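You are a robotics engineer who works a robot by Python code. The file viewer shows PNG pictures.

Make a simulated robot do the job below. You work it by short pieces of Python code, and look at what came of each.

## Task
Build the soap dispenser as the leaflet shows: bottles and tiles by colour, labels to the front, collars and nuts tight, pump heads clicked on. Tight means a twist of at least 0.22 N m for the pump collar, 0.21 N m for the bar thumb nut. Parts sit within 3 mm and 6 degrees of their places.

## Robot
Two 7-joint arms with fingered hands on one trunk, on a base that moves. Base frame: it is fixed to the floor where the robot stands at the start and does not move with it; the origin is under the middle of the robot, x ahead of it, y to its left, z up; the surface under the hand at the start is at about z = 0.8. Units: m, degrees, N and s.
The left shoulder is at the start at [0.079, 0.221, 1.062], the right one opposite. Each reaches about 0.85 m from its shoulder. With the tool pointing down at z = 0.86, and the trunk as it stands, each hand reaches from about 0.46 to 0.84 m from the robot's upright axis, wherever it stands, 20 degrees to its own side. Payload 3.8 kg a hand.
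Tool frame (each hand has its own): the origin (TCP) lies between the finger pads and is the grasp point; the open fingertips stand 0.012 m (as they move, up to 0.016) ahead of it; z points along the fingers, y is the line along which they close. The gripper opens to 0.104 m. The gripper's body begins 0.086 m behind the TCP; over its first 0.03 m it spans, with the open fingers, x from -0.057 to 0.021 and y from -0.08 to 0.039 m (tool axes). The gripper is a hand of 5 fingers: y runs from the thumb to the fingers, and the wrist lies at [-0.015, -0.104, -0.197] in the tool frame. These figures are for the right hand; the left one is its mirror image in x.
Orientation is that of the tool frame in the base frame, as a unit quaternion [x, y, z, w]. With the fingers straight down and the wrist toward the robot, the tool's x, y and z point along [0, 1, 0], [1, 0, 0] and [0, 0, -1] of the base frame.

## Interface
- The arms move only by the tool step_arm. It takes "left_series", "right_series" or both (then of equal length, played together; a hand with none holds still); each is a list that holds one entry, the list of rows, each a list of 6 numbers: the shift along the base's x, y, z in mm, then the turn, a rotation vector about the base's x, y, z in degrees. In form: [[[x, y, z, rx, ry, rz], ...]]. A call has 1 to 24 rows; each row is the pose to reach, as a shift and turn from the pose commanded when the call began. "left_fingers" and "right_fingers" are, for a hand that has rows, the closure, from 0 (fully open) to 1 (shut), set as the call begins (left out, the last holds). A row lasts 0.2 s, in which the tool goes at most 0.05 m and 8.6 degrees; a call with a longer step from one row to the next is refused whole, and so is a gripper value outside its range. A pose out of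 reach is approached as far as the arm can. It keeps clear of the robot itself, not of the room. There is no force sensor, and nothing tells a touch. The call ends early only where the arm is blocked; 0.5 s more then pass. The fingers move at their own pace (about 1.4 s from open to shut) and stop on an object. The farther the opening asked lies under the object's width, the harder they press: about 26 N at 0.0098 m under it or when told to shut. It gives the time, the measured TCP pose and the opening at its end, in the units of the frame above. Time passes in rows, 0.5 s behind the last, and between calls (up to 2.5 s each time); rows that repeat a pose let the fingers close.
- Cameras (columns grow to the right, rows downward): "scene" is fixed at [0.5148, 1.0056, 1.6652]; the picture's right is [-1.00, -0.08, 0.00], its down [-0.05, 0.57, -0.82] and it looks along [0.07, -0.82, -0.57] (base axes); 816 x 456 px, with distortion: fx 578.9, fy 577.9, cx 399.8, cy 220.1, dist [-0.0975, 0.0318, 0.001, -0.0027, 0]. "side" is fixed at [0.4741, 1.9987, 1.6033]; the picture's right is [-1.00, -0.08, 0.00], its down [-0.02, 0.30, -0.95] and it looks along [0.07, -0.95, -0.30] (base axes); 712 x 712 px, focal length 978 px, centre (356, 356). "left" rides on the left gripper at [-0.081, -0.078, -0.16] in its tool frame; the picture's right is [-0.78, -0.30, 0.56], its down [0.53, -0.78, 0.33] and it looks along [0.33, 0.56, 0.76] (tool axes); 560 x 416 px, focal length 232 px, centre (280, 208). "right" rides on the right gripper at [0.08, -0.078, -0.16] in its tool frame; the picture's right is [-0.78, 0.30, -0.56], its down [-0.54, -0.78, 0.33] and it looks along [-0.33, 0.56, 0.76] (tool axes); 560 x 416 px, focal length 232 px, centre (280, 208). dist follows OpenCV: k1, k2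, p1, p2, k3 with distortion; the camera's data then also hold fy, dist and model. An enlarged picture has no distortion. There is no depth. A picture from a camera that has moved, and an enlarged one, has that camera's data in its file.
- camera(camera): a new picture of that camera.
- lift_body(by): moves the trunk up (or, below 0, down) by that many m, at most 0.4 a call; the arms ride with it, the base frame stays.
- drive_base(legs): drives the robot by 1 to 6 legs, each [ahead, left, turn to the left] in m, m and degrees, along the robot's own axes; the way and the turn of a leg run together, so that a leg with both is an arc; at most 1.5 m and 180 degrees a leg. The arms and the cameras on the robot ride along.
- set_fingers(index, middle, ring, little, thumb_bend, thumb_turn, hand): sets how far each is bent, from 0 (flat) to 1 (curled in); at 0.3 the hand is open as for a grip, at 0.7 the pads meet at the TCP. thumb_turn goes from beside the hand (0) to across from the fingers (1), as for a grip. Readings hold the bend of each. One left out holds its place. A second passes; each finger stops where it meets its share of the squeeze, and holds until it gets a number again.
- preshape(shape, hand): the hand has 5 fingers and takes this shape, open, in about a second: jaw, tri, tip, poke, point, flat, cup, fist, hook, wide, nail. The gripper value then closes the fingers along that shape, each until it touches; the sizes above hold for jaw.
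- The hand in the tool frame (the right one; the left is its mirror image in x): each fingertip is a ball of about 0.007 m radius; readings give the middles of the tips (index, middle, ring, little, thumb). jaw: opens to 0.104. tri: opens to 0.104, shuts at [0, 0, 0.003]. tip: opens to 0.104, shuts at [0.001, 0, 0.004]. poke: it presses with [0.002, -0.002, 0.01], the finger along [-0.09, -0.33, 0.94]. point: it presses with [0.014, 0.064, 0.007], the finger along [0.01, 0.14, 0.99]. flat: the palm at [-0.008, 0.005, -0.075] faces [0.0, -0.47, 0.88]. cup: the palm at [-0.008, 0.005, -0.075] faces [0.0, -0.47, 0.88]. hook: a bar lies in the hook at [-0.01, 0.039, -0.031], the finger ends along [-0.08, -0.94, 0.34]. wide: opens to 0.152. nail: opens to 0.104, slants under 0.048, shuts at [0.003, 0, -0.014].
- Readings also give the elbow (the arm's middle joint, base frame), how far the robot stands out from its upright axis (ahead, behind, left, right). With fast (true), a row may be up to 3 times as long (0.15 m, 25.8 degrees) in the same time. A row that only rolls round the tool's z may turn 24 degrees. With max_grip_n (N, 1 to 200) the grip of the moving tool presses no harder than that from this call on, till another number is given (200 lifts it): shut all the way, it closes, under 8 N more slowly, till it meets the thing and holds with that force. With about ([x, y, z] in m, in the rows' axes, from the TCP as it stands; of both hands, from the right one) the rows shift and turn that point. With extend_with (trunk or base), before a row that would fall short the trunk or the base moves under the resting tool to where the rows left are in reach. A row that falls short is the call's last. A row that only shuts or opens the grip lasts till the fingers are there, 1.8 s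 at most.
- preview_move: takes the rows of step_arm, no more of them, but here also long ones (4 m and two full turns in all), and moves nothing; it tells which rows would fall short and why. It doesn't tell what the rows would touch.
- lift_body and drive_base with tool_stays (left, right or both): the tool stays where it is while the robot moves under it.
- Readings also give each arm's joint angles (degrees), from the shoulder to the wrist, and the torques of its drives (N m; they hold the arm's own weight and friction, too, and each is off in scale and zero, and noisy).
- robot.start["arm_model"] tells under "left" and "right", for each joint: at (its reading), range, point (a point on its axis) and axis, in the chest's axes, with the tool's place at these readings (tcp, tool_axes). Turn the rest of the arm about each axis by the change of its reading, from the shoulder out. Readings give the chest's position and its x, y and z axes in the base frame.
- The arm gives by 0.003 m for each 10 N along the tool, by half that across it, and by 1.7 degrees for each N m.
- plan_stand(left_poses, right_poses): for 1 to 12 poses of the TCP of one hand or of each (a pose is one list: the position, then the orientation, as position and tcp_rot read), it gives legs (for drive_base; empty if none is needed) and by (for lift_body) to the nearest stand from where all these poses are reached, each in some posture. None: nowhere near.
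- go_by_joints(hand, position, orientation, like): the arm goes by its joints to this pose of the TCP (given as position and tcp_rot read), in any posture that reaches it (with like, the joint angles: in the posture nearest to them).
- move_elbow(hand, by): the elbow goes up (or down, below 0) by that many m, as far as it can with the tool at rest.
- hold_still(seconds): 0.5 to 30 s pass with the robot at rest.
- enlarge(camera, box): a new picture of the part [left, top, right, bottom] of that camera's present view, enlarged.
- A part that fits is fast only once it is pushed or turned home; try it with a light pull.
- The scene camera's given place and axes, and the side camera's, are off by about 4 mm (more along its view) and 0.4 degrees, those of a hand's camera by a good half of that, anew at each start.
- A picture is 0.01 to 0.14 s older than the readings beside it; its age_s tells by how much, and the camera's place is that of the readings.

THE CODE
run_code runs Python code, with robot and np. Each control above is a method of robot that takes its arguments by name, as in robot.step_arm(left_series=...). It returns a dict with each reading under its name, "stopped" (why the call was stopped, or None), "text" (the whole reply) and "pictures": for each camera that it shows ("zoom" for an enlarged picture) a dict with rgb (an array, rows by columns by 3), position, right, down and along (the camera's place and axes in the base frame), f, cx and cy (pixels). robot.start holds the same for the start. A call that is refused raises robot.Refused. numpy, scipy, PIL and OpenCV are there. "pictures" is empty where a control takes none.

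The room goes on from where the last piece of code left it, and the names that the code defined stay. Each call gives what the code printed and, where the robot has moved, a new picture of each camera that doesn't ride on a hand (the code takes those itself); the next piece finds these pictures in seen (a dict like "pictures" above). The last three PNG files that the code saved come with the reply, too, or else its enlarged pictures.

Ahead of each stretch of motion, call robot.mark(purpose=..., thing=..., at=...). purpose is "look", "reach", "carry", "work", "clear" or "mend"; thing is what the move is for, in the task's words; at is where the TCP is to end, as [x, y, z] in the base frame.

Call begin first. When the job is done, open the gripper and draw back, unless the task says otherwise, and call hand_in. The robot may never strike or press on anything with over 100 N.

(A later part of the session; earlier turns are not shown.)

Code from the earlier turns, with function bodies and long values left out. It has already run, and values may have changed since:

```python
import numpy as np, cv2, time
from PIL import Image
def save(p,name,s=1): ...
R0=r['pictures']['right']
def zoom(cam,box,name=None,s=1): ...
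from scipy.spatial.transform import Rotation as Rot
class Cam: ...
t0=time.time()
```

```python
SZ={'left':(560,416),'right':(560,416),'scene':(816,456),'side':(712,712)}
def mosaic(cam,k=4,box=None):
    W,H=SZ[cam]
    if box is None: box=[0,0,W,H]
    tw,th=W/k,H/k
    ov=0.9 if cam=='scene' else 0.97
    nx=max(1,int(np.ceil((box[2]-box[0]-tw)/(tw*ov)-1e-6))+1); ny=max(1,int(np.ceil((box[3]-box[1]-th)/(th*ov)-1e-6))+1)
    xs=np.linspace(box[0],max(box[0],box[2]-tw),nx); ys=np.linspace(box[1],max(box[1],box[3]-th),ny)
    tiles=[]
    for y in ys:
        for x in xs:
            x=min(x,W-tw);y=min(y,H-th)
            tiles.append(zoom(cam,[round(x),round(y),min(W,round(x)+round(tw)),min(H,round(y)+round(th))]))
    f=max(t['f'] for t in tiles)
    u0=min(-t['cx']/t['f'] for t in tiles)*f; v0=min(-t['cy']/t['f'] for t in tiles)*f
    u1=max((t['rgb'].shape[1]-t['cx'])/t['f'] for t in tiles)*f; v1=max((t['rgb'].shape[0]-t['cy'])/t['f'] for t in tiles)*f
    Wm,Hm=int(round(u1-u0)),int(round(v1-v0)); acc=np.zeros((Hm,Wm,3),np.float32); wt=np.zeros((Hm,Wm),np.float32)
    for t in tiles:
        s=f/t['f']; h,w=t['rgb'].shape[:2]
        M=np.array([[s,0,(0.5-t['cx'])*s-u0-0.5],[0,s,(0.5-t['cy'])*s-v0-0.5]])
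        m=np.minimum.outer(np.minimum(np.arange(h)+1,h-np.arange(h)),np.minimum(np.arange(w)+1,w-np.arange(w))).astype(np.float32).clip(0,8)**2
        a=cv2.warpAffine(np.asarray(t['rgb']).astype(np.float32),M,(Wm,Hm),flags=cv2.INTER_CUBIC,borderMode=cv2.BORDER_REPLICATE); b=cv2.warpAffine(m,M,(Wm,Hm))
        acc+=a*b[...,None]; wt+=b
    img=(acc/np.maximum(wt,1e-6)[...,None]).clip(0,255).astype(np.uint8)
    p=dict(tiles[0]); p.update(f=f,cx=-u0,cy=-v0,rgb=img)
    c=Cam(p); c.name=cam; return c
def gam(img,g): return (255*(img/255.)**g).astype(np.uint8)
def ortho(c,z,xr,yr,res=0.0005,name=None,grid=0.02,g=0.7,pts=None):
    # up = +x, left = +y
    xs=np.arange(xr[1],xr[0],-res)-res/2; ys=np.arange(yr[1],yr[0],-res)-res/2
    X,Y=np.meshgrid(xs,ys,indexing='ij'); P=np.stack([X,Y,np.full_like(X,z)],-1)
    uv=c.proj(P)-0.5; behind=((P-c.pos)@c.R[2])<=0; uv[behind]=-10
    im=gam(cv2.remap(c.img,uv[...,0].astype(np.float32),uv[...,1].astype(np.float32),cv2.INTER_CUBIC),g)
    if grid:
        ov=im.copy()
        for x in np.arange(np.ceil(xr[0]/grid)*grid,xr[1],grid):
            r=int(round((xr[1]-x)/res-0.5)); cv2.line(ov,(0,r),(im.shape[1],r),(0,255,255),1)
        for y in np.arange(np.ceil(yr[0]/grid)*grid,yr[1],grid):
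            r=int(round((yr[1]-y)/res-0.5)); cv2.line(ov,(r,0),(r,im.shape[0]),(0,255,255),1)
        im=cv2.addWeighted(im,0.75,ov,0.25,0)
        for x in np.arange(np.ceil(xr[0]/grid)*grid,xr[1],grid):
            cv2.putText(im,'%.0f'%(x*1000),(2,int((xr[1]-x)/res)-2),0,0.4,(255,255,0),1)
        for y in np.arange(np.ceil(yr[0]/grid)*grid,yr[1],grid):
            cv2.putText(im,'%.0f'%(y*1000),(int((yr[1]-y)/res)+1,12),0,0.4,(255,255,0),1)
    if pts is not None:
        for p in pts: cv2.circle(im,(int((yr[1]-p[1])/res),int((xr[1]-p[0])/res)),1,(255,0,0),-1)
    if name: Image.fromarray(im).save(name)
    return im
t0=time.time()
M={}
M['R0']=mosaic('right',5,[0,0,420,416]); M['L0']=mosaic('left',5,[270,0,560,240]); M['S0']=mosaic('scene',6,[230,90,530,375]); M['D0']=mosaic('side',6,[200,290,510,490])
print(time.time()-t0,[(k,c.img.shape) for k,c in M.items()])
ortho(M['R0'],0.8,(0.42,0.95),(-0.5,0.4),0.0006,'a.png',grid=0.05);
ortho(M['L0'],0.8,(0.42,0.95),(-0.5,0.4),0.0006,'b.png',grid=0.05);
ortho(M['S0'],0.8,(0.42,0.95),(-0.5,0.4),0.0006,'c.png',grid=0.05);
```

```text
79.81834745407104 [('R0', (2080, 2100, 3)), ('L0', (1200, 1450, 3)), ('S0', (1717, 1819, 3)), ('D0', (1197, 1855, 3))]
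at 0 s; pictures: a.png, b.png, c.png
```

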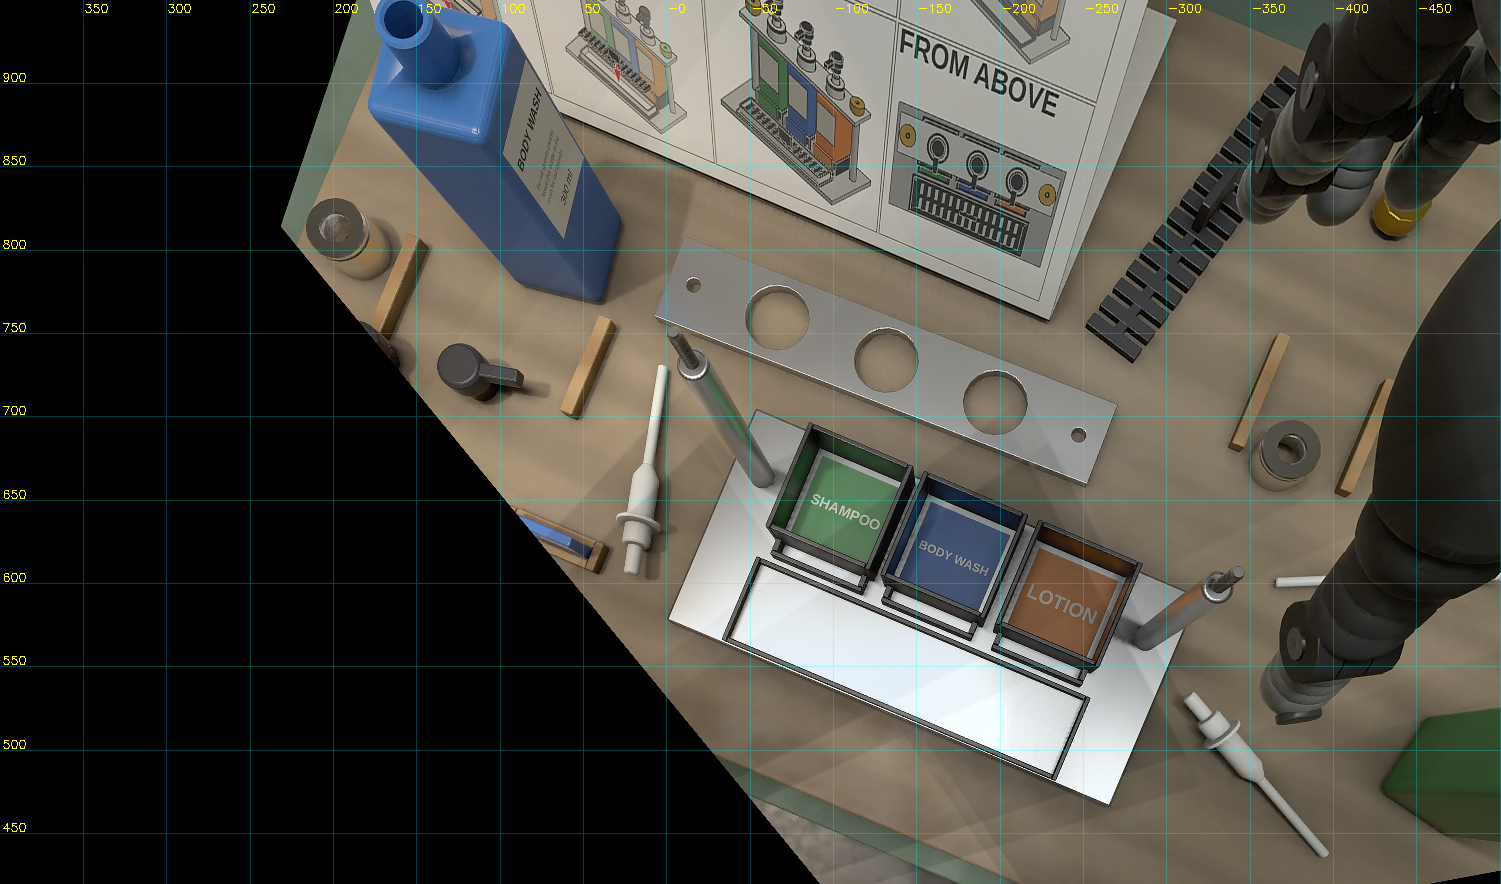

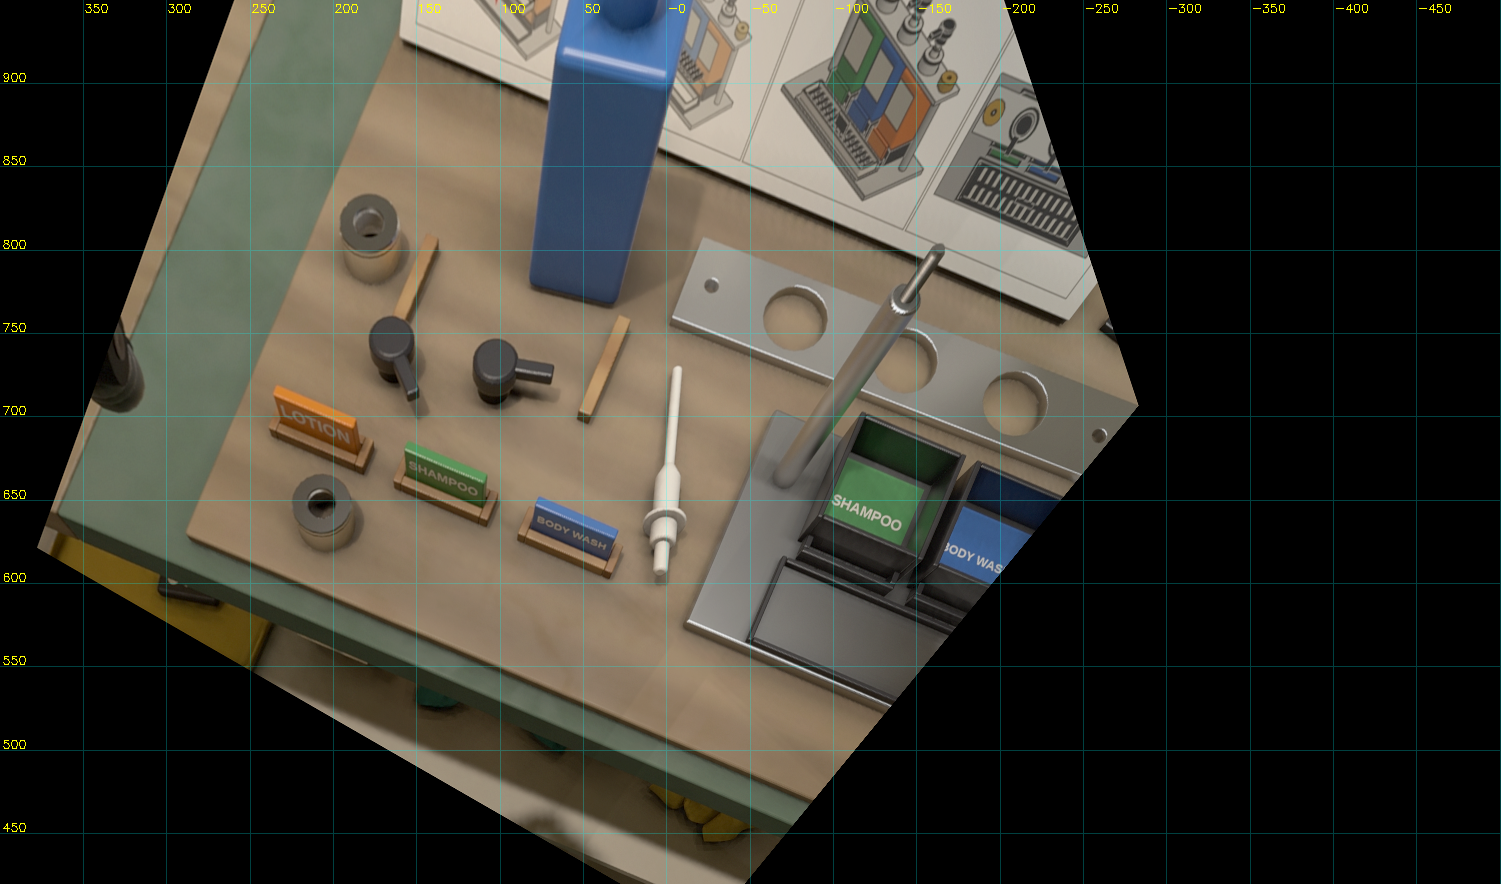

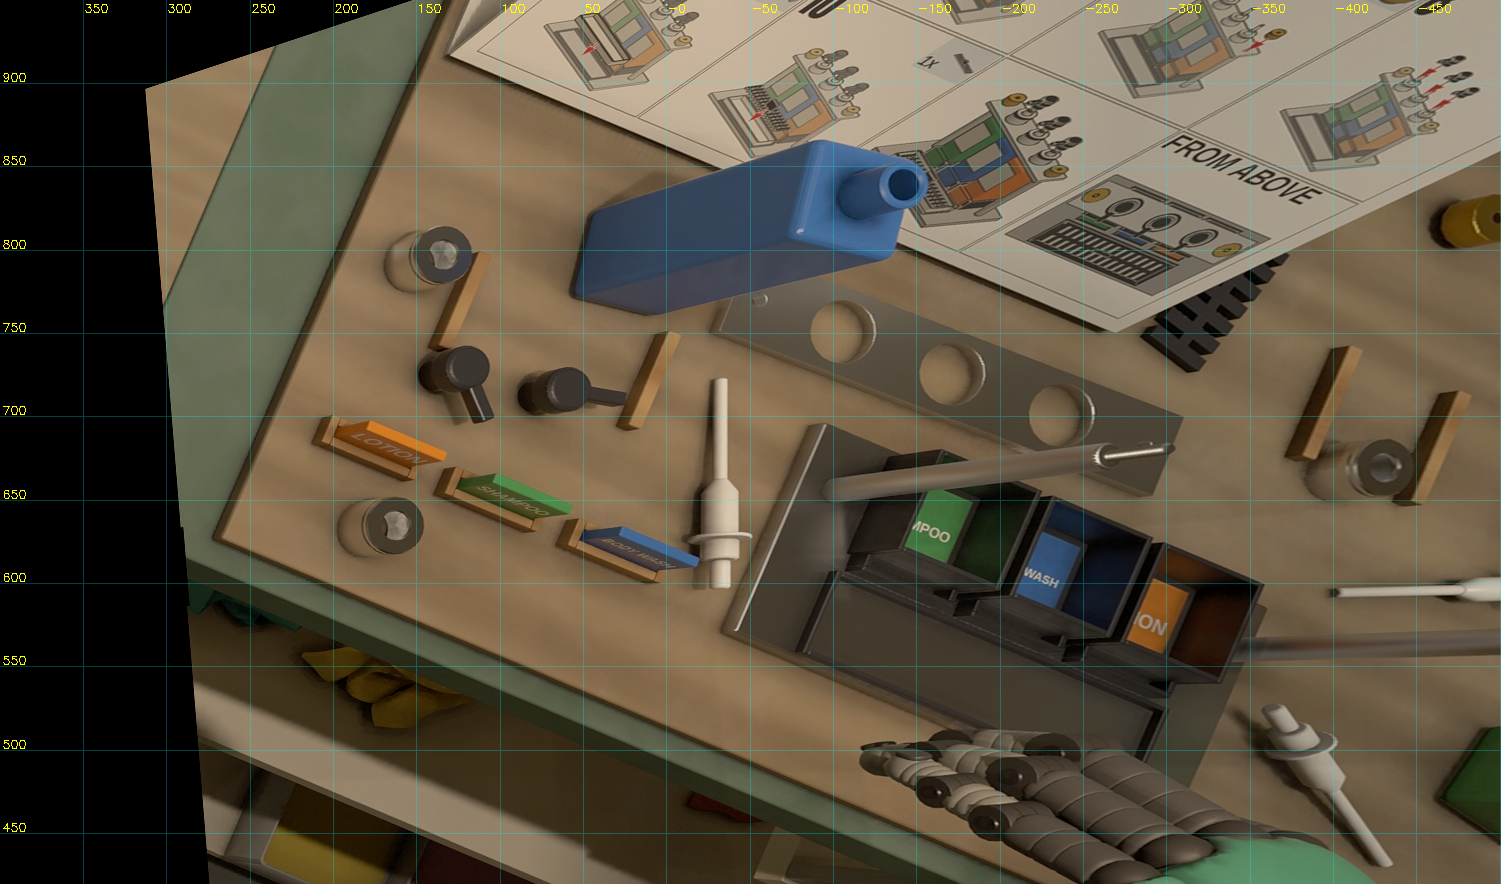

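```python
def crop(c,box,name=None,s=1,g=0.7,step=50,pts=None,lines=None):
    x0,y0,x1,y1=[int(b) for b in box]
    img=c.img if hasattr(c,'img') else c
    Mx=np.array([[s,0,(0.5-x0)*s-0.5],[0,s,(0.5-y0)*s-0.5]],float)
    im=gam(cv2.warpAffine(img,Mx,(int((x1-x0)*s),int((y1-y0)*s)),flags=cv2.INTER_CUBIC),g)
    if step:
        for x in range(int(np.ceil(x0/step))*step,x1,step):
            X=int((x-x0)*s); cv2.line(im,(X,0),(X,8),(255,255,0),1); cv2.putText(im,str(x),(X+2,18),0,0.38,(255,255,0),1)
        for y in range(int(np.ceil(y0/step))*step,y1,step):
            Y=int((y-y0)*s); cv2.line(im,(0,Y),(8,Y),(255,255,0),1); cv2.putText(im,str(y),(10,Y+4),0,0.38,(255,255,0),1)
    if lines is not None:
        for L in lines:
            col=(255,0,0)
            if isinstance(L,tuple): L,col=L
            q=((c.proj(np.array(L))-[x0,y0])*s-0.5)
            cv2.polylines(im,[(q*16).clip(-1e6,1e6).astype(np.int32)],False,col,1,cv2.LINE_AA,4)
    if pts is not None:
        for P in pts:
            q=(c.proj(np.array(P))-[x0,y0])*s-0.5
            cv2.circle(im,(int(q[0]*16),int(q[1]*16)),32,(255,0,255),-1,cv2.LINE_AA,4)
    if name: Image.fromarray(im).save(name)
    return im
crop(M['R0'],[0,0,1400,1050],'a.png',step=100)
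crop(M['R0'],[600,900,2000,2080],'b.png',step=100)
crop(M['L0'],[0,0,1450,1200],'c.png',step=100);
```

```text
at 0 s; pictures: a.png, b.png, c.png
```

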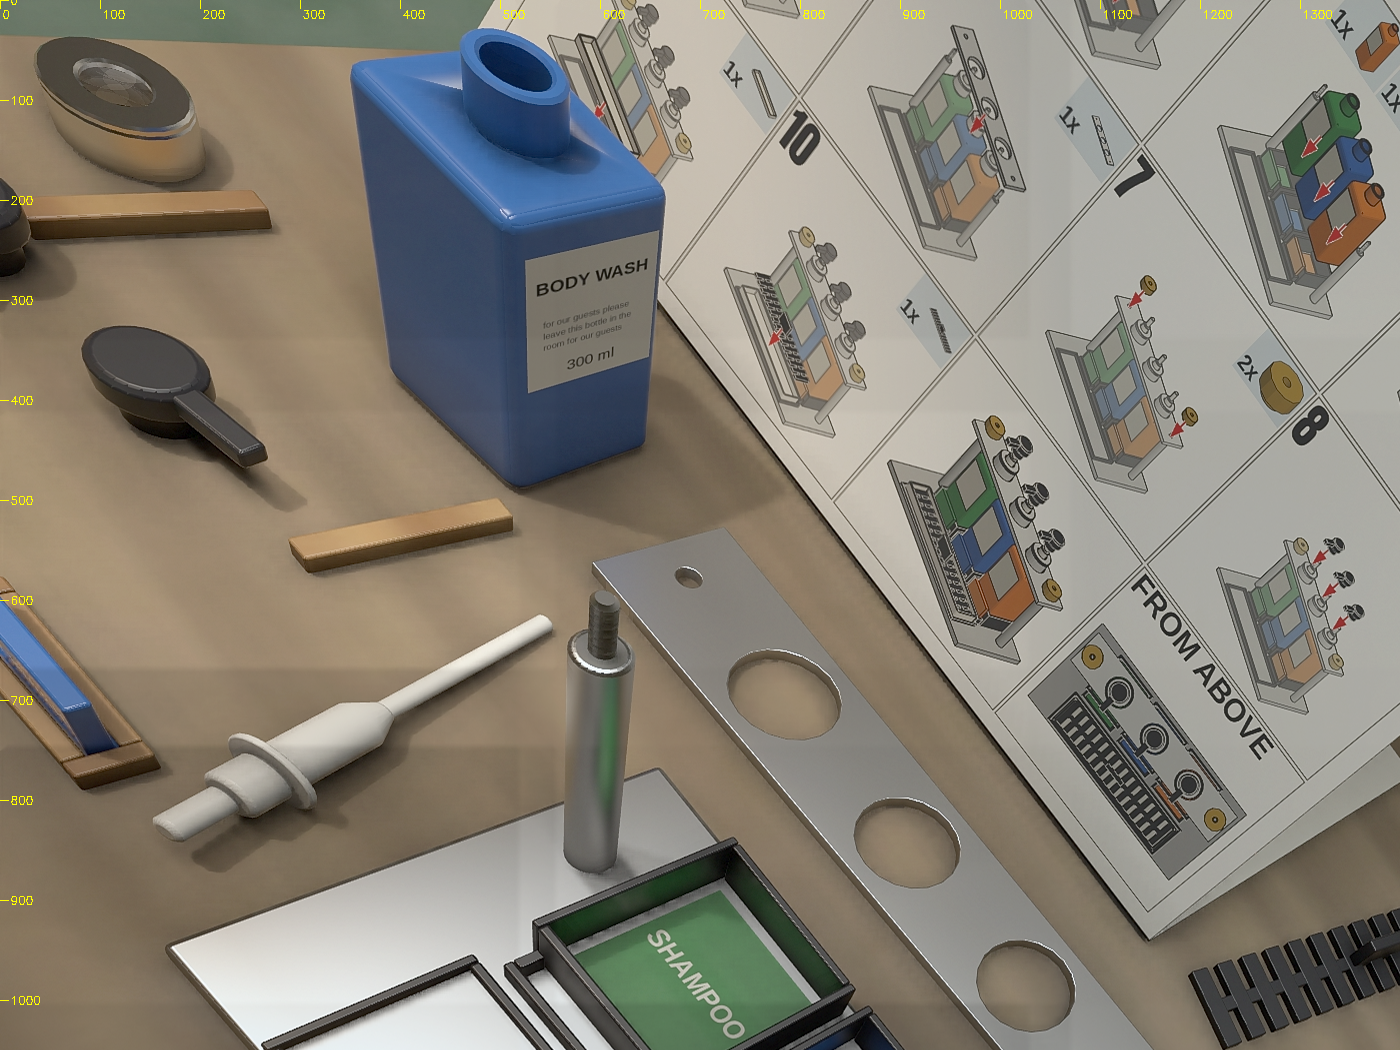

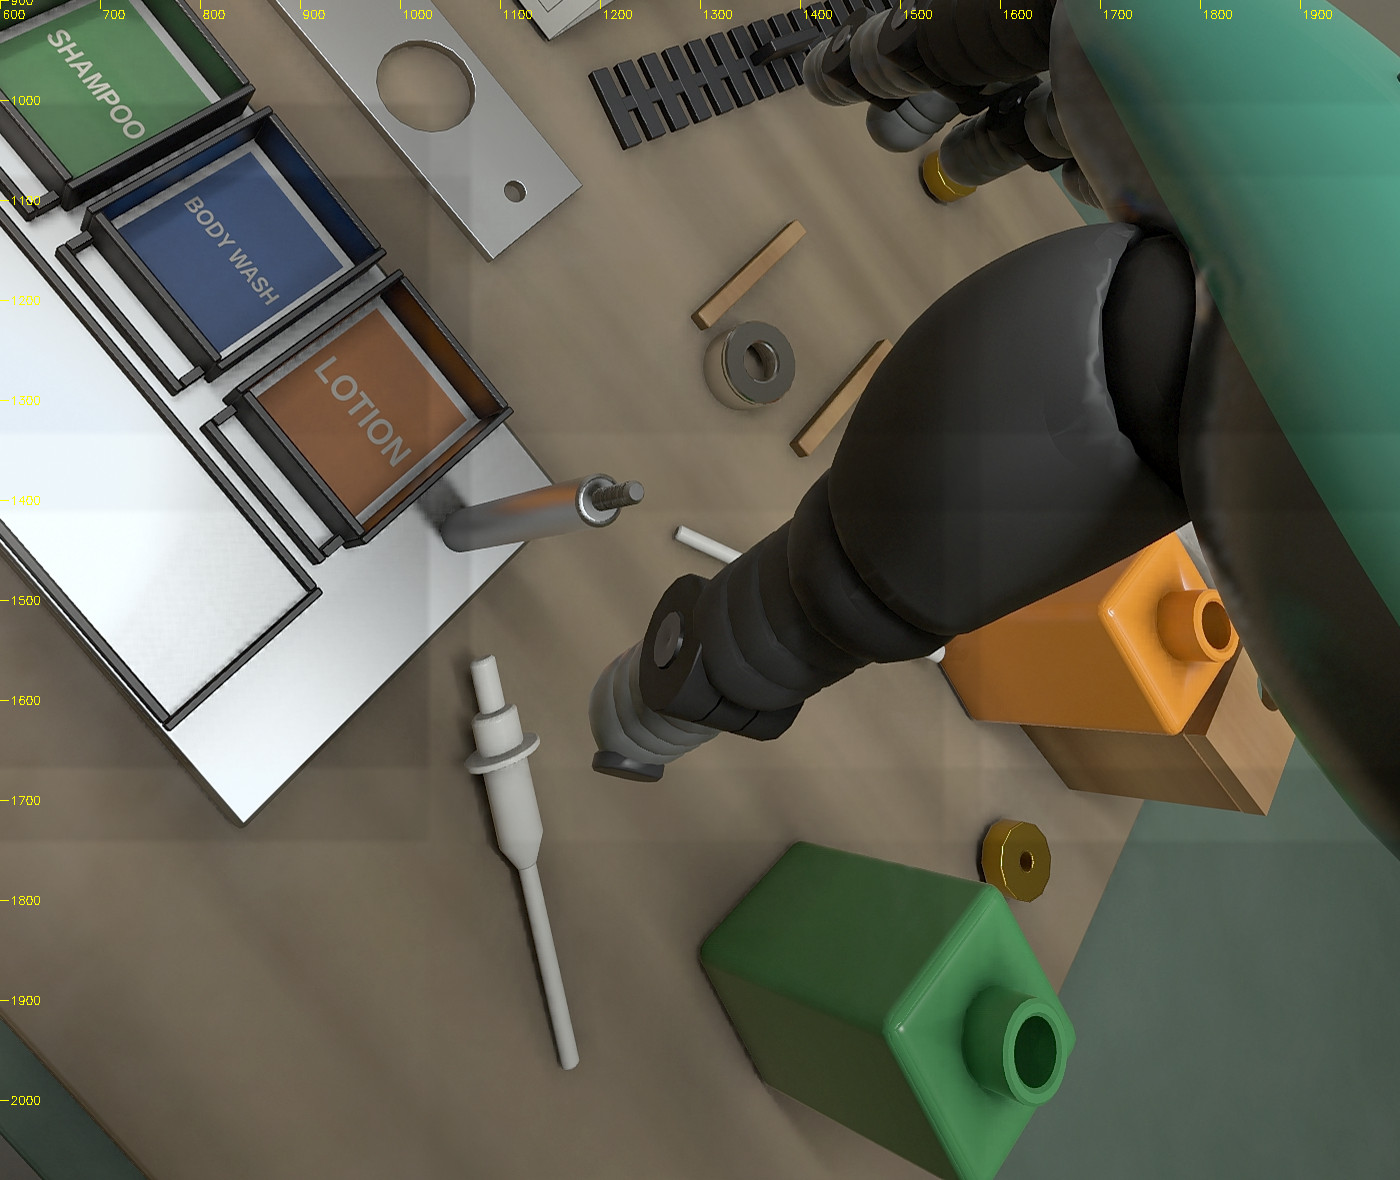

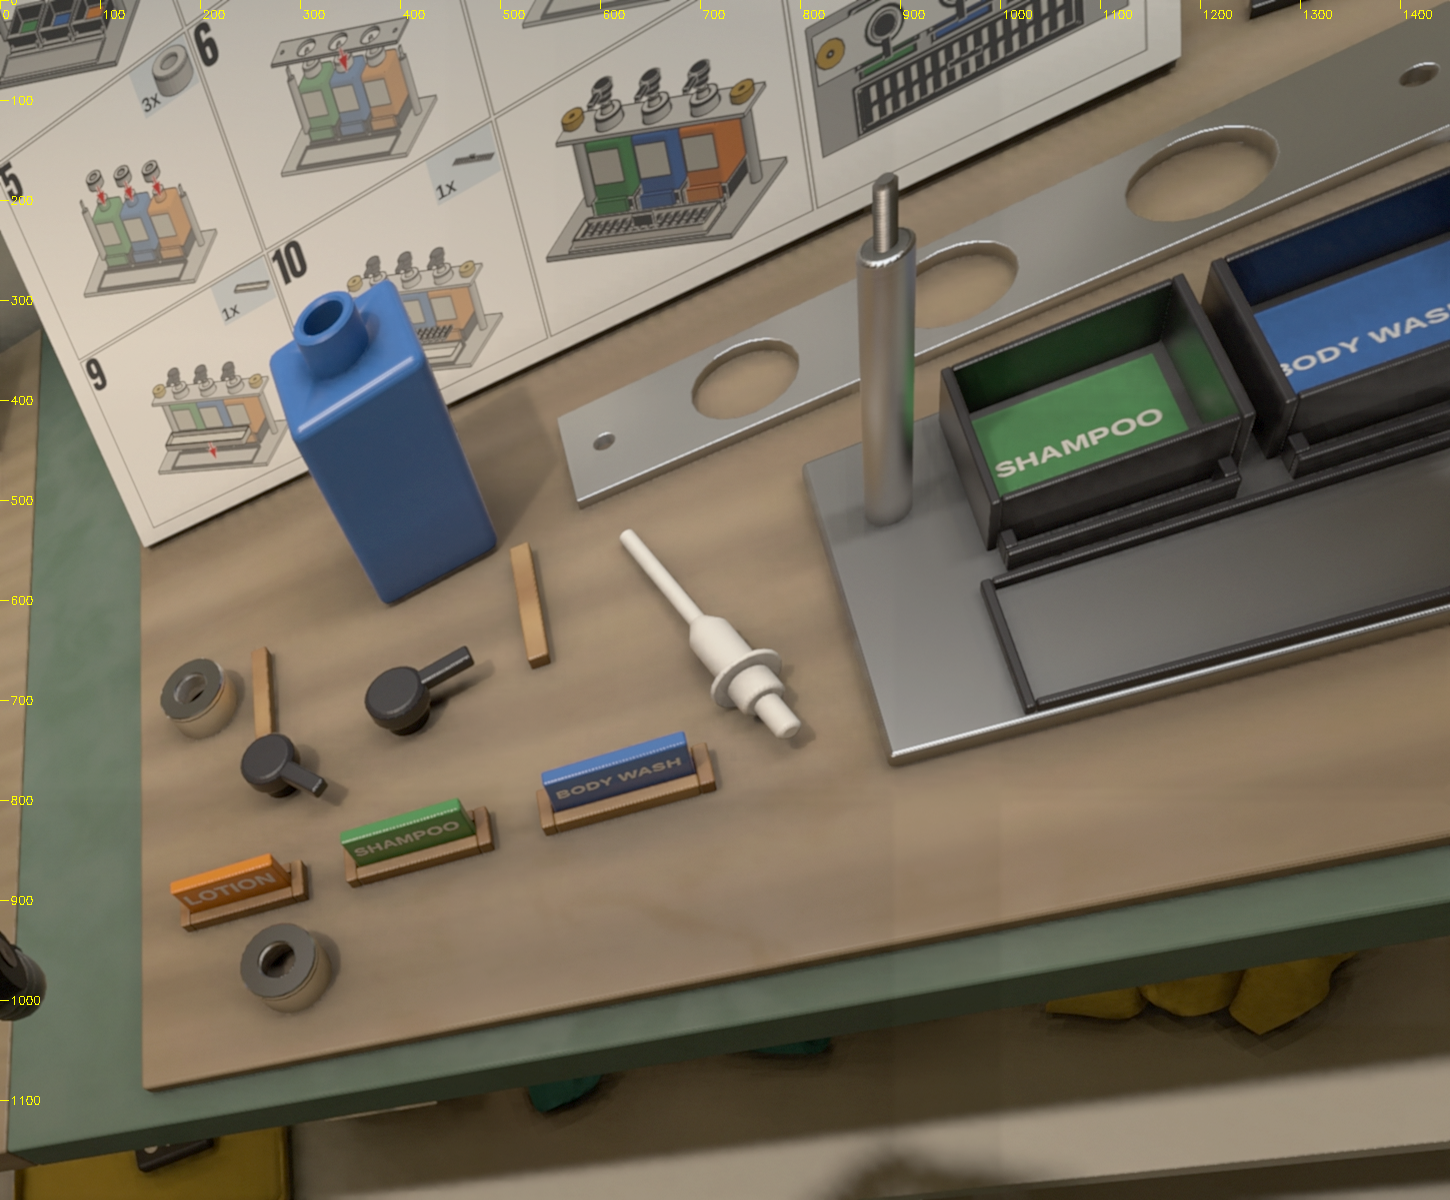

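```python
crop(M['S0'],[0,700,1400,1717],'a.png',step=100)
crop(M['S0'],[500,0,1819,1000],'b.png',step=100)
crop(M['D0'],[300,50,1855,1197],'c.png',step=100);
```

```text
at 0 s; pictures: a.png, b.png, c.png
```

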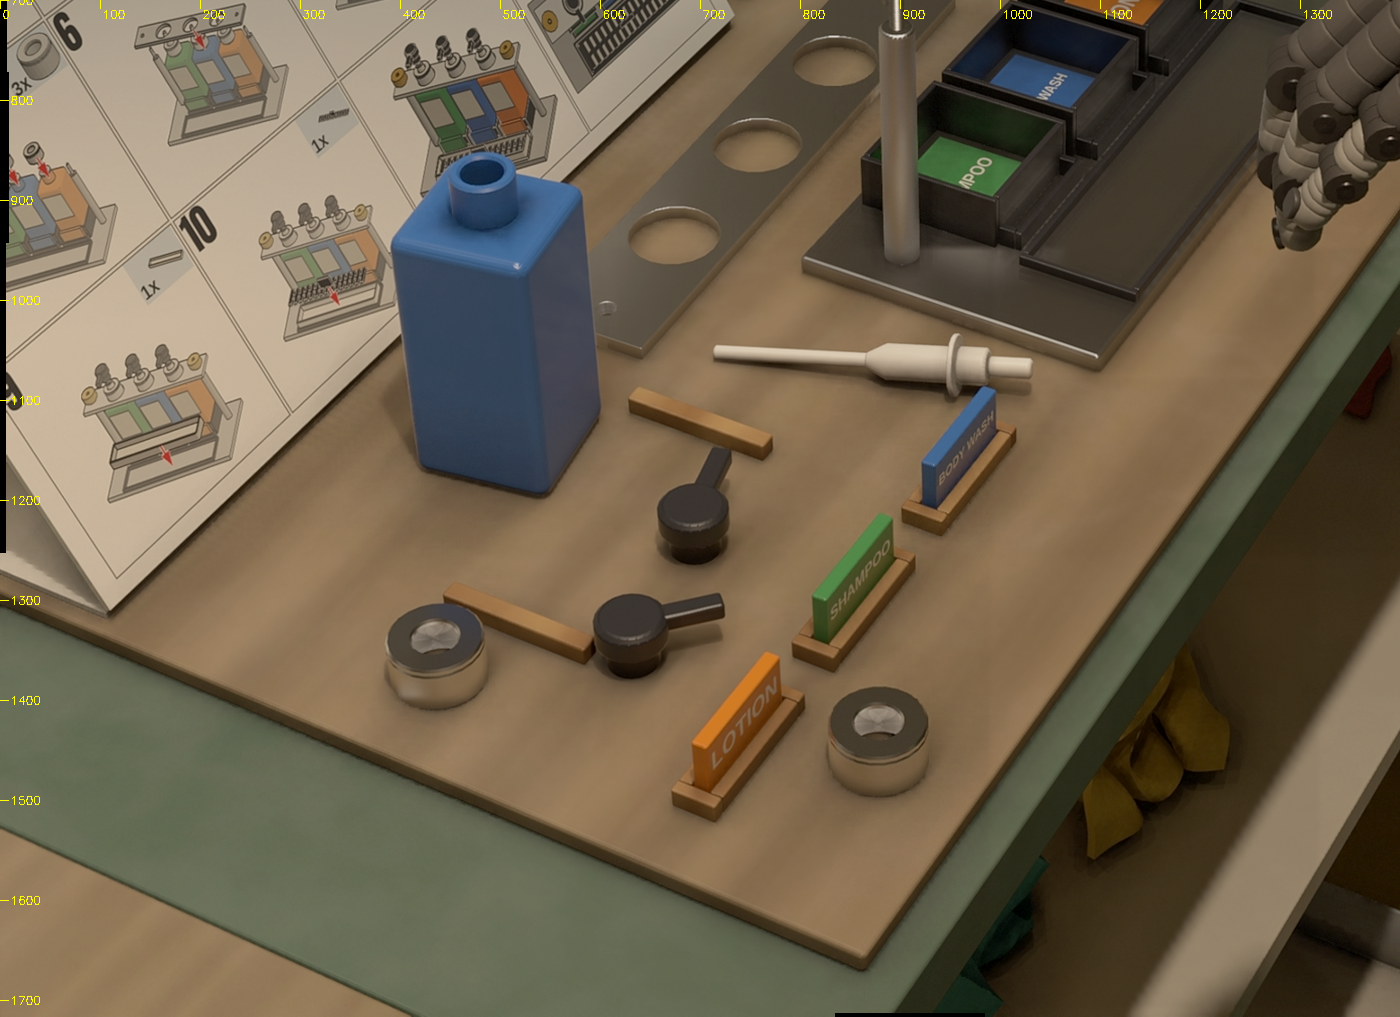

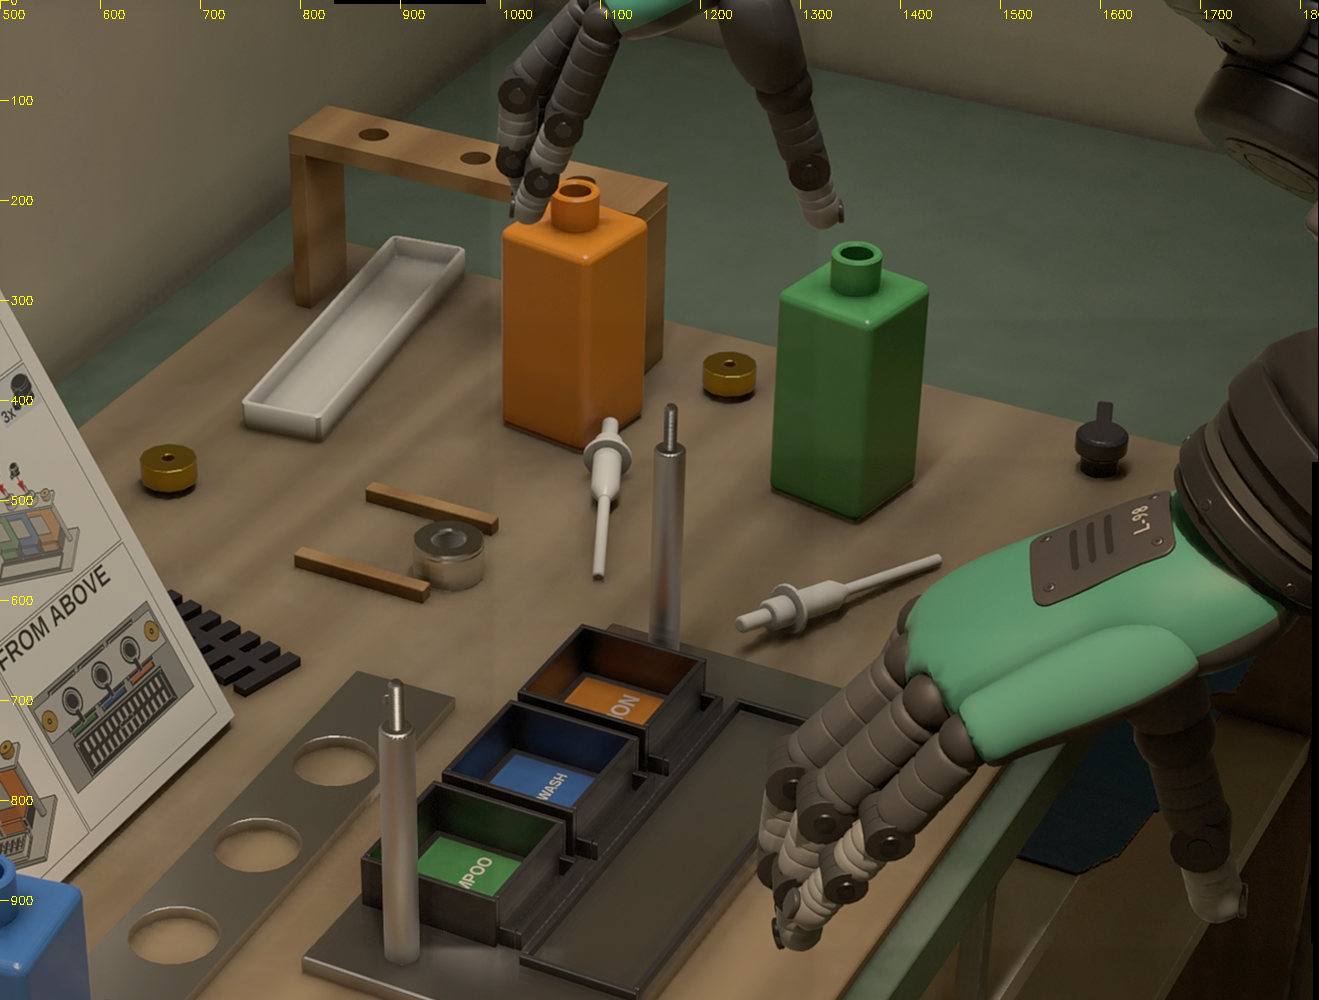

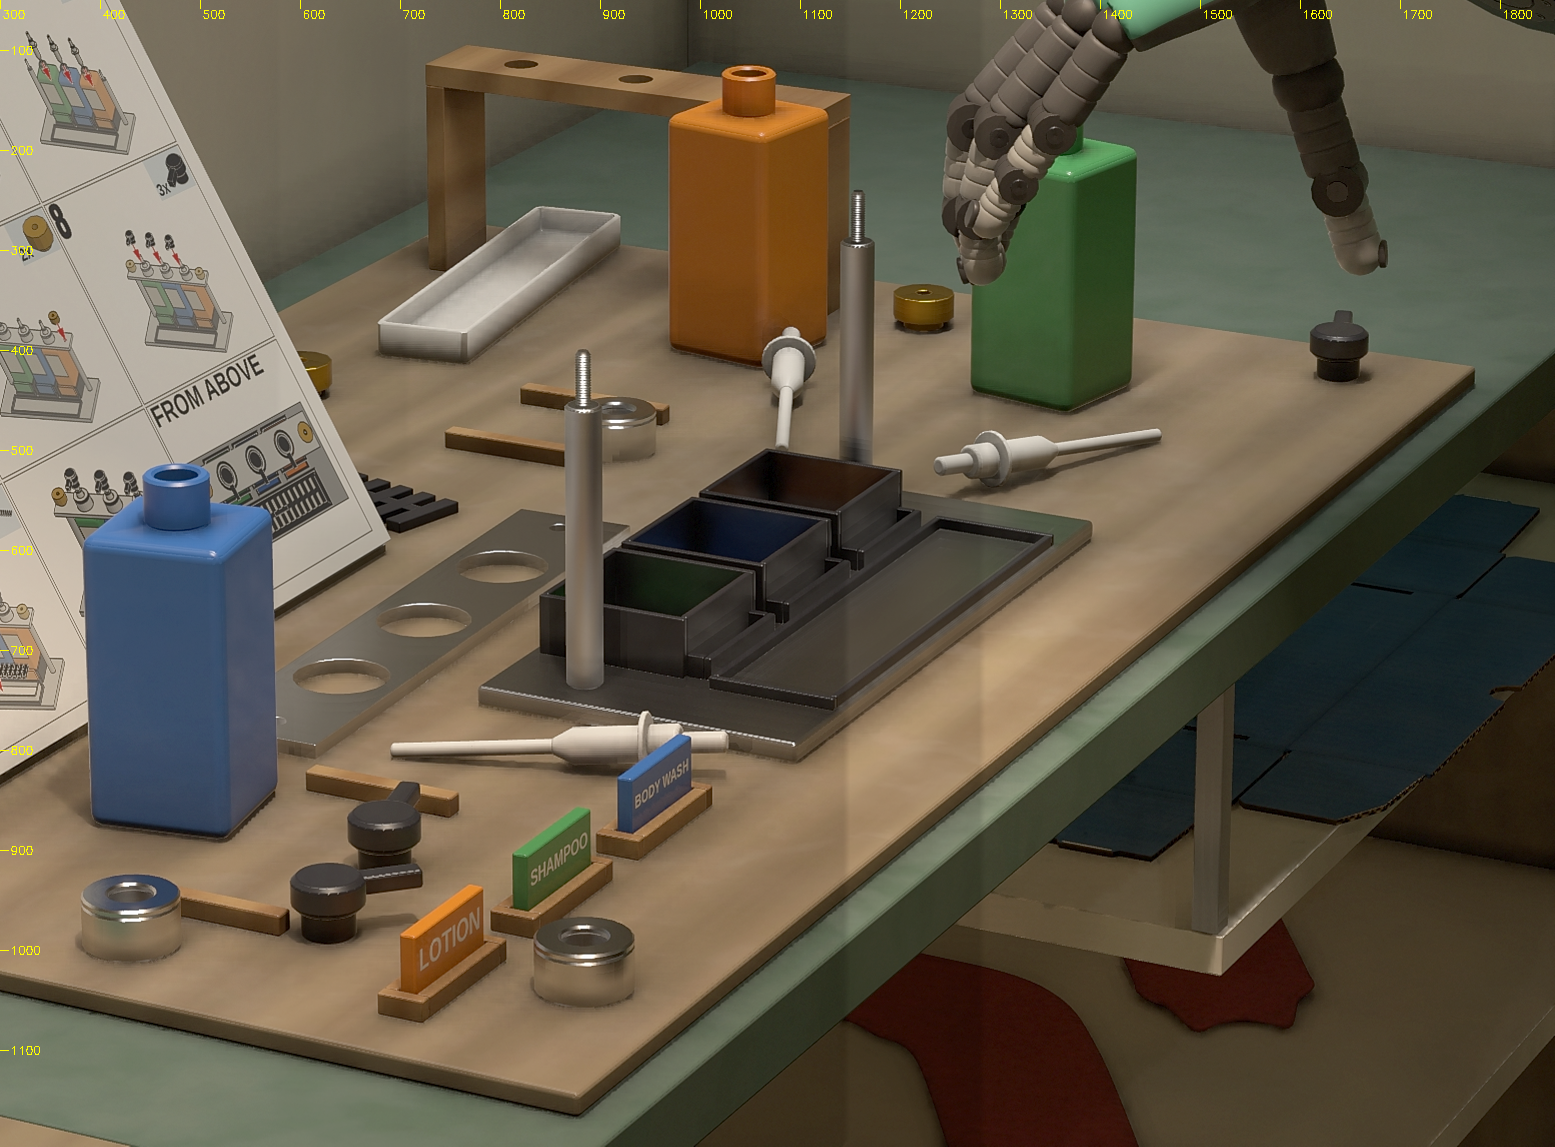

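```python
from scipy.optimize import least_squares
import copy
OBS={
'postL':{'R0':(604,598),'L0':(886,178),'S0':(896,683),'D0':(883,402)},
'postR':{'R0':(1235,1392),'S0':(1171,406),'D0':(1158,242)},
'blueN':{'R0':(515,66),'L0':(323,317),'S0':(482,873),'D0':(476,524)},
'greenN':{'R0':(1636,1952),'S0':(1356,253)},
'orangeN':{'R0':(1815,1525),'S0':(1075,190),'D0':(1049,123)},
'barH1':{'R0':(784,694),'L0':(746,378),'S0':(674,935),'D0':(642,726)},
'barH2':{'R0':(907,842),'S0':(758,845),'D0':(725,670)},
'barH3':{'R0':(1026,986),'L0':(1202,173),'S0':(835,761),'D0':(803,616)},
'barSL':{'R0':(688,577),'L0':(604,441),'S0':(607,1008)},
'barSR':{'R0':(1115,1091),'L0':(1419,74)},
'colA':{'R0':(115,82),'L0':(191,687),'S0':(435,1336),'D0':(431,943)},
'colB':{'L0':(277,959),'S0':(879,1420),'D0':(884,987)},
'colC':{'R0':(1360,1262),'S0':(949,540)},
'nutR':{'R0':(1626,1761),'S0':(1230,364),'D0':(1223,342)},
'head1':{'R0':(146,362),'L0':(395,694),'S0':(693,1207),'D0':(684,861)},
'head2':{'L0':(267,760),'S0':(630,1317),'D0':(628,925)},
'head3':{'S0':(1602,433),'D0':(1639,382)},
'baseFL':{'R0':(168,947),'L0':(893,755),'S0':(1098,1057),'D0':(1096,795)},
'baseBL':{'R0':(660,770),'L0':(805,466),'S0':(804,958),'D0':(781,738)},
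'baseFR':{'R0':(843,1724),'D0':(1391,573)},
'leafBR':{'R0':(1148,938),'L0':(1181,57),'S0':(734,716),'D0':(688,590)},
'leafBL':{'L0':(146,547),'S0':(108,1310)},
'boardFL':{'L0':(143,1086),'S0':(863,1660),'D0':(880,1149)},
'p1tip':{'R0':(546,624),'L0':(625,535),'S0':(715,1052),'D0':(692,799)},
'p1top':{'R0':(168,828),'L0':(789,729),'S0':(1031,1068),'D0':(1028,791)},
'p2tip':{'R0':(1170,1962),'S0':(1440,560),'D0':(1460,485)},
'p2top':{'R0':(1083,1560),'S0':(1241,625),'D0':(1238,516)},
'p3tip':{'R0':(1279,1432),'S0':(1098,576)},
'p3top':{'S0':(1111,424),'D0':(1092,384)},
}
def tri(cams,uvs):
    A=np.zeros((3,3));b=np.zeros(3)
    for c,uv in zip(cams,uvs):
        d=c.ray(uv); P=np.eye(3)-np.outer(d,d); A+=P; b+=P@c.pos
    return np.linalg.solve(A,b)
def adj(c,x):
    c2=copy.copy(c); c2.pos=c.pos+x[:3]; c2.R=c.R@Rot.from_rotvec(x[3:]).as_matrix().T; return c2
M0=dict(M)
def bundle(OBS,M0,pri):
    ck=list(pri); pk=list(OBS)
    X0=np.array([tri([M0[k] for k in OBS[p]],list(OBS[p].values())) for p in pk])
    def res(x):
        cs={k:adj(M0[k],x[6*i:6*i+6]) for i,k in enumerate(ck)}; X=x[6*len(ck):].reshape(-1,3); r=[]
        for p,P in zip(pk,X):
            for k,uv in OBS[p].items(): r+=list((cs[k].proj(P)-uv)/1.2)
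        for i,k in enumerate(ck): r+=list(x[6*i:6*i+3]/pri[k][0])+list(x[6*i+3:6*i+6]/np.radians(pri[k][1]))
        return np.array(r)
    s=least_squares(res,np.r_[np.zeros(6*len(ck)),X0.ravel()],x_scale=0.001,loss='soft_l1',f_scale=2)
    cs={k:adj(M0[k],s.x[6*i:6*i+6]) for i,k in enumerate(ck)}; X=dict(zip(pk,s.x[6*len(ck):].reshape(-1,3)))
    return cs,X,{k:s.x[6*i:6*i+6] for i,k in enumerate(ck)}
cs,X,dx=bundle(OBS,M0,{'R0':(0.0015,0.15),'L0':(0.0015,0.15),'S0':(0.004,0.3),'D0':(0.004,0.3)})
np.set_printoptions(precision=4,suppress=True,linewidth=160)
for k in dx: print(k,dx[k][:3]*1000,np.degrees(dx[k][3:]))
for p in X: print(p,X[p],[round(float(np.linalg.norm(cs[k].proj(X[p])-uv)),1) for k,uv in OBS[p].items()])
M.update(cs)
```

```text
R0 [-2.8856 -0.1609  1.7007] [-0.0627  0.0802  0.1481]
L0 [ 1.8032 -0.116  -2.1465] [ 0.0619 -0.0602  0.1181]
S0 [1.4277 4.1759 4.2834] [0.4931 0.1404 0.1342]
D0 [ 2.508  -1.7772 -1.9375] [ 0.0527 -0.237  -0.1275]
postL [ 0.654  -0.0615  0.947 ] [1.0, 1.1, 1.4, 1.1]
postR [ 0.5608 -0.284   0.9461] [0.0, 0.1, 0.1]
blueN [0.7889 0.0539 0.9351] [0.5, 0.5, 1.4, 0.2]
greenN [ 0.4815 -0.4619  0.9327] [0.5, 1.1]
orangeN [ 0.6183 -0.5137  0.9344] [0.1, 0.6, 0.5]
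barH1 [ 0.7473 -0.069   0.8137] [0.9, 1.1, 0.6, 0.6]
barH2 [ 0.7227 -0.1324  0.8135] [0.3, 0.4, 0.5]
barH3 [ 0.6983 -0.1964  0.8133] [0.6, 0.4, 0.6, 0.0]
barSL [ 0.766  -0.0203  0.8141] [0.4, 0.7, 0.3]
barSR [ 0.6804 -0.2451  0.813 ] [0.5, 0.4]
colA [0.7888 0.1764 0.827 ] [0.5, 0.7, 0.6, 1.1]
colB [0.632  0.2027 0.8264] [0.6, 1.5, 1.2]
colC [ 0.6659 -0.363   0.8253] [0.1, 0.1]
nutR [ 0.5406 -0.5513  0.8225] [0.1, 0.3, 0.3]
head1 [0.7103 0.1054 0.8285] [0.3, 2.8, 1.0, 3.6]
head2 [0.7228 0.1637 0.8292] [3.4, 0.5, 1.4]
head3 [ 0.3552 -0.4886  0.8267] [0.0, 0.0]
baseFL [ 0.5717 -0.0064  0.8144] [0.6, 0.2, 0.6, 0.2]
baseBL [ 0.6933 -0.0578  0.8141] [1.1, 1.5, 0.8, 0.5]
baseFR [ 0.464  -0.2634  0.8134] [0.0, 0.1]
leafBR [ 0.7477 -0.2274  0.8125] [1.1, 0.9, 0.7, 1.3]
leafBL [0.9108 0.16   0.8133] [0.5, 0.4]
boardFL [0.6273 0.2866 0.806 ] [2.1, 0.8, 1.8]
p1tip [ 0.7203 -0.0017  0.8104] [2.4, 1.7, 0.2, 1.2]
p1top [0.5965 0.0116 0.8224] [1.0, 0.7, 0.4, 2.3]
p2tip [ 0.4352 -0.3914  0.8092] [1.1, 0.8, 1.3]
p2top [ 0.527  -0.3072  0.8216] [0.7, 0.5, 1.4]
p3tip [ 0.5956 -0.363   0.8092] [0.1, 0.1]
p3top [ 0.5972 -0.4843  0.8224] [0.2, 0.2]
at 0 s; pictures: none, as the robot has not moved
```

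```python
d=X['postL']-X['postR']; TH=-np.arctan2(d[0],d[1]); print(np.degrees(TH),np.linalg.norm(d))
d2=X['baseFL']-X['baseFR']; print(np.degrees(-np.arctan2(d2[0],d2[1])),np.linalg.norm(d2))
OW=(X['postL']+X['postR'])/2; OW[2]=0
RW=Rot.from_euler('z',TH).as_matrix()
def W(p): return np.asarray(p,float)@RW.T+OW     # work -> base
def iW(p): return (np.asarray(p,float)-OW)@RW
for p in X: print(p,np.round(iW(X[p])*1000,1))
def plane(c,o,ea,eb,ar,br,res=0.2,name=None,grid=10,g=0.6,lines=None,T=None):
    # mm; picture right = ea, picture up = eb (work axes), ar/br ranges
    T=T or W
    o=np.array(o,float);ea=np.array(ea,float);eb=np.array(eb,float)
    sa=np.sign(ar[1]-ar[0]); A=np.arange(ar[0],ar[1],sa*res)+sa*res/2; B=np.arange(br[1],br[0],-res)-res/2
    P=T((o+A[None,:,None]*ea+B[:,None,None]*eb)/1000)
    uv=c.proj(P)-0.5; uv[((P-c.pos)@c.R[2])<=0]=-10
    im=gam(cv2.remap(c.img,uv[...,0].astype(np.float32),uv[...,1].astype(np.float32),cv2.INTER_CUBIC),g)
    if grid:
        ov=im.copy(); al=np.arange(np.ceil(min(ar)/grid)*grid,max(ar),grid); bl=np.arange(np.ceil(br[0]/grid)*grid,br[1],grid)
        for a in al: r=int(abs(a-ar[0])/res); cv2.line(ov,(r,0),(r,im.shape[0]),(0,255,255),1)
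        for b in bl: r=int((br[1]-b)/res); cv2.line(ov,(0,r),(im.shape[1],r),(0,255,255),1)
        im=cv2.addWeighted(im,0.8,ov,0.2,0)
        for a in al: cv2.putText(im,'%g'%a,(int(abs(a-ar[0])/res)+1,11),0,0.36,(255,255,0),1)
        for b in bl: cv2.putText(im,'%g'%b,(1,int((br[1]-b)/res)-2),0,0.36,(255,255,0),1)
    if name: Image.fromarray(im).save(name)
    return im
def top(c,z,ur,vr,res=0.2,name=None,**k): return plane(c,[0,0,z],[0,1,0],[1,0,0],(vr[1],vr[0]),ur,res,name,**k)
top(M['R0'],814,(-110,50),(-150,150),0.2,'a.png');
a=plane(M['D0'],[0,98,0],[1,0,0],[0,0,1],(50,-110),(800,860),0.15)
b=plane(M['S0'],[0,98,0],[1,0,0],[0,0,1],(50,-110),(800,860),0.15)
Image.fromarray(np.vstack([a,b])).save('b.png')
```

```text
-22.724189998581416 0.24120393558251998
-22.736111008418657 0.2786636053810175
postL [ -0.  120.6 947. ]
postR [   0.  -120.6  946.1]
blueN [ 79.9 279.2 935.1]
greenN [  -4.5 -315.4  932.7]
orangeN [ 141.7 -310.3  934.4]
barH1 [ 89.  149.8 813.7]
barH2 [ 90.8  81.8 813.5]
barH3 [ 93.   13.3 813.3]
barSL [ 87.4 201.9 814.1]
barSR [ 95.2 -38.5 813. ]
colA [ 32.5 392.2 827. ]
colB [-122.3  355.8  826.4]
colC [ 127.4 -152.9  825.3]
nutR [  84.6 -374.9  822.5]
head1 [-12.5 296.3 828.5]
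head2 [-23.6 354.9 829.2]
head3 [-110.6 -388.7  826.7]
baseFL [-97.2 139.7 814.4]
baseBL [ 34.9 139.2 814.1]
baseFR [ -97.2 -139.   813.4]
leafBR [150.5   3.8 812.5]
leafBL [151.3 424.1 813.3]
boardFL [-159.1  431.4  806. ]
p1tip [ 38.  201.5 810.4]
p1top [-81.2 165.8 822.4]
p2tip [ -74.4 -268.2  809.2]
p2top [ -22.2 -155.1  821.6]
p3tip [  62.6 -180.   809.2]
p3top [ 110.9 -291.3  822.4]
at 0 s; pictures: a.png, b.png
```

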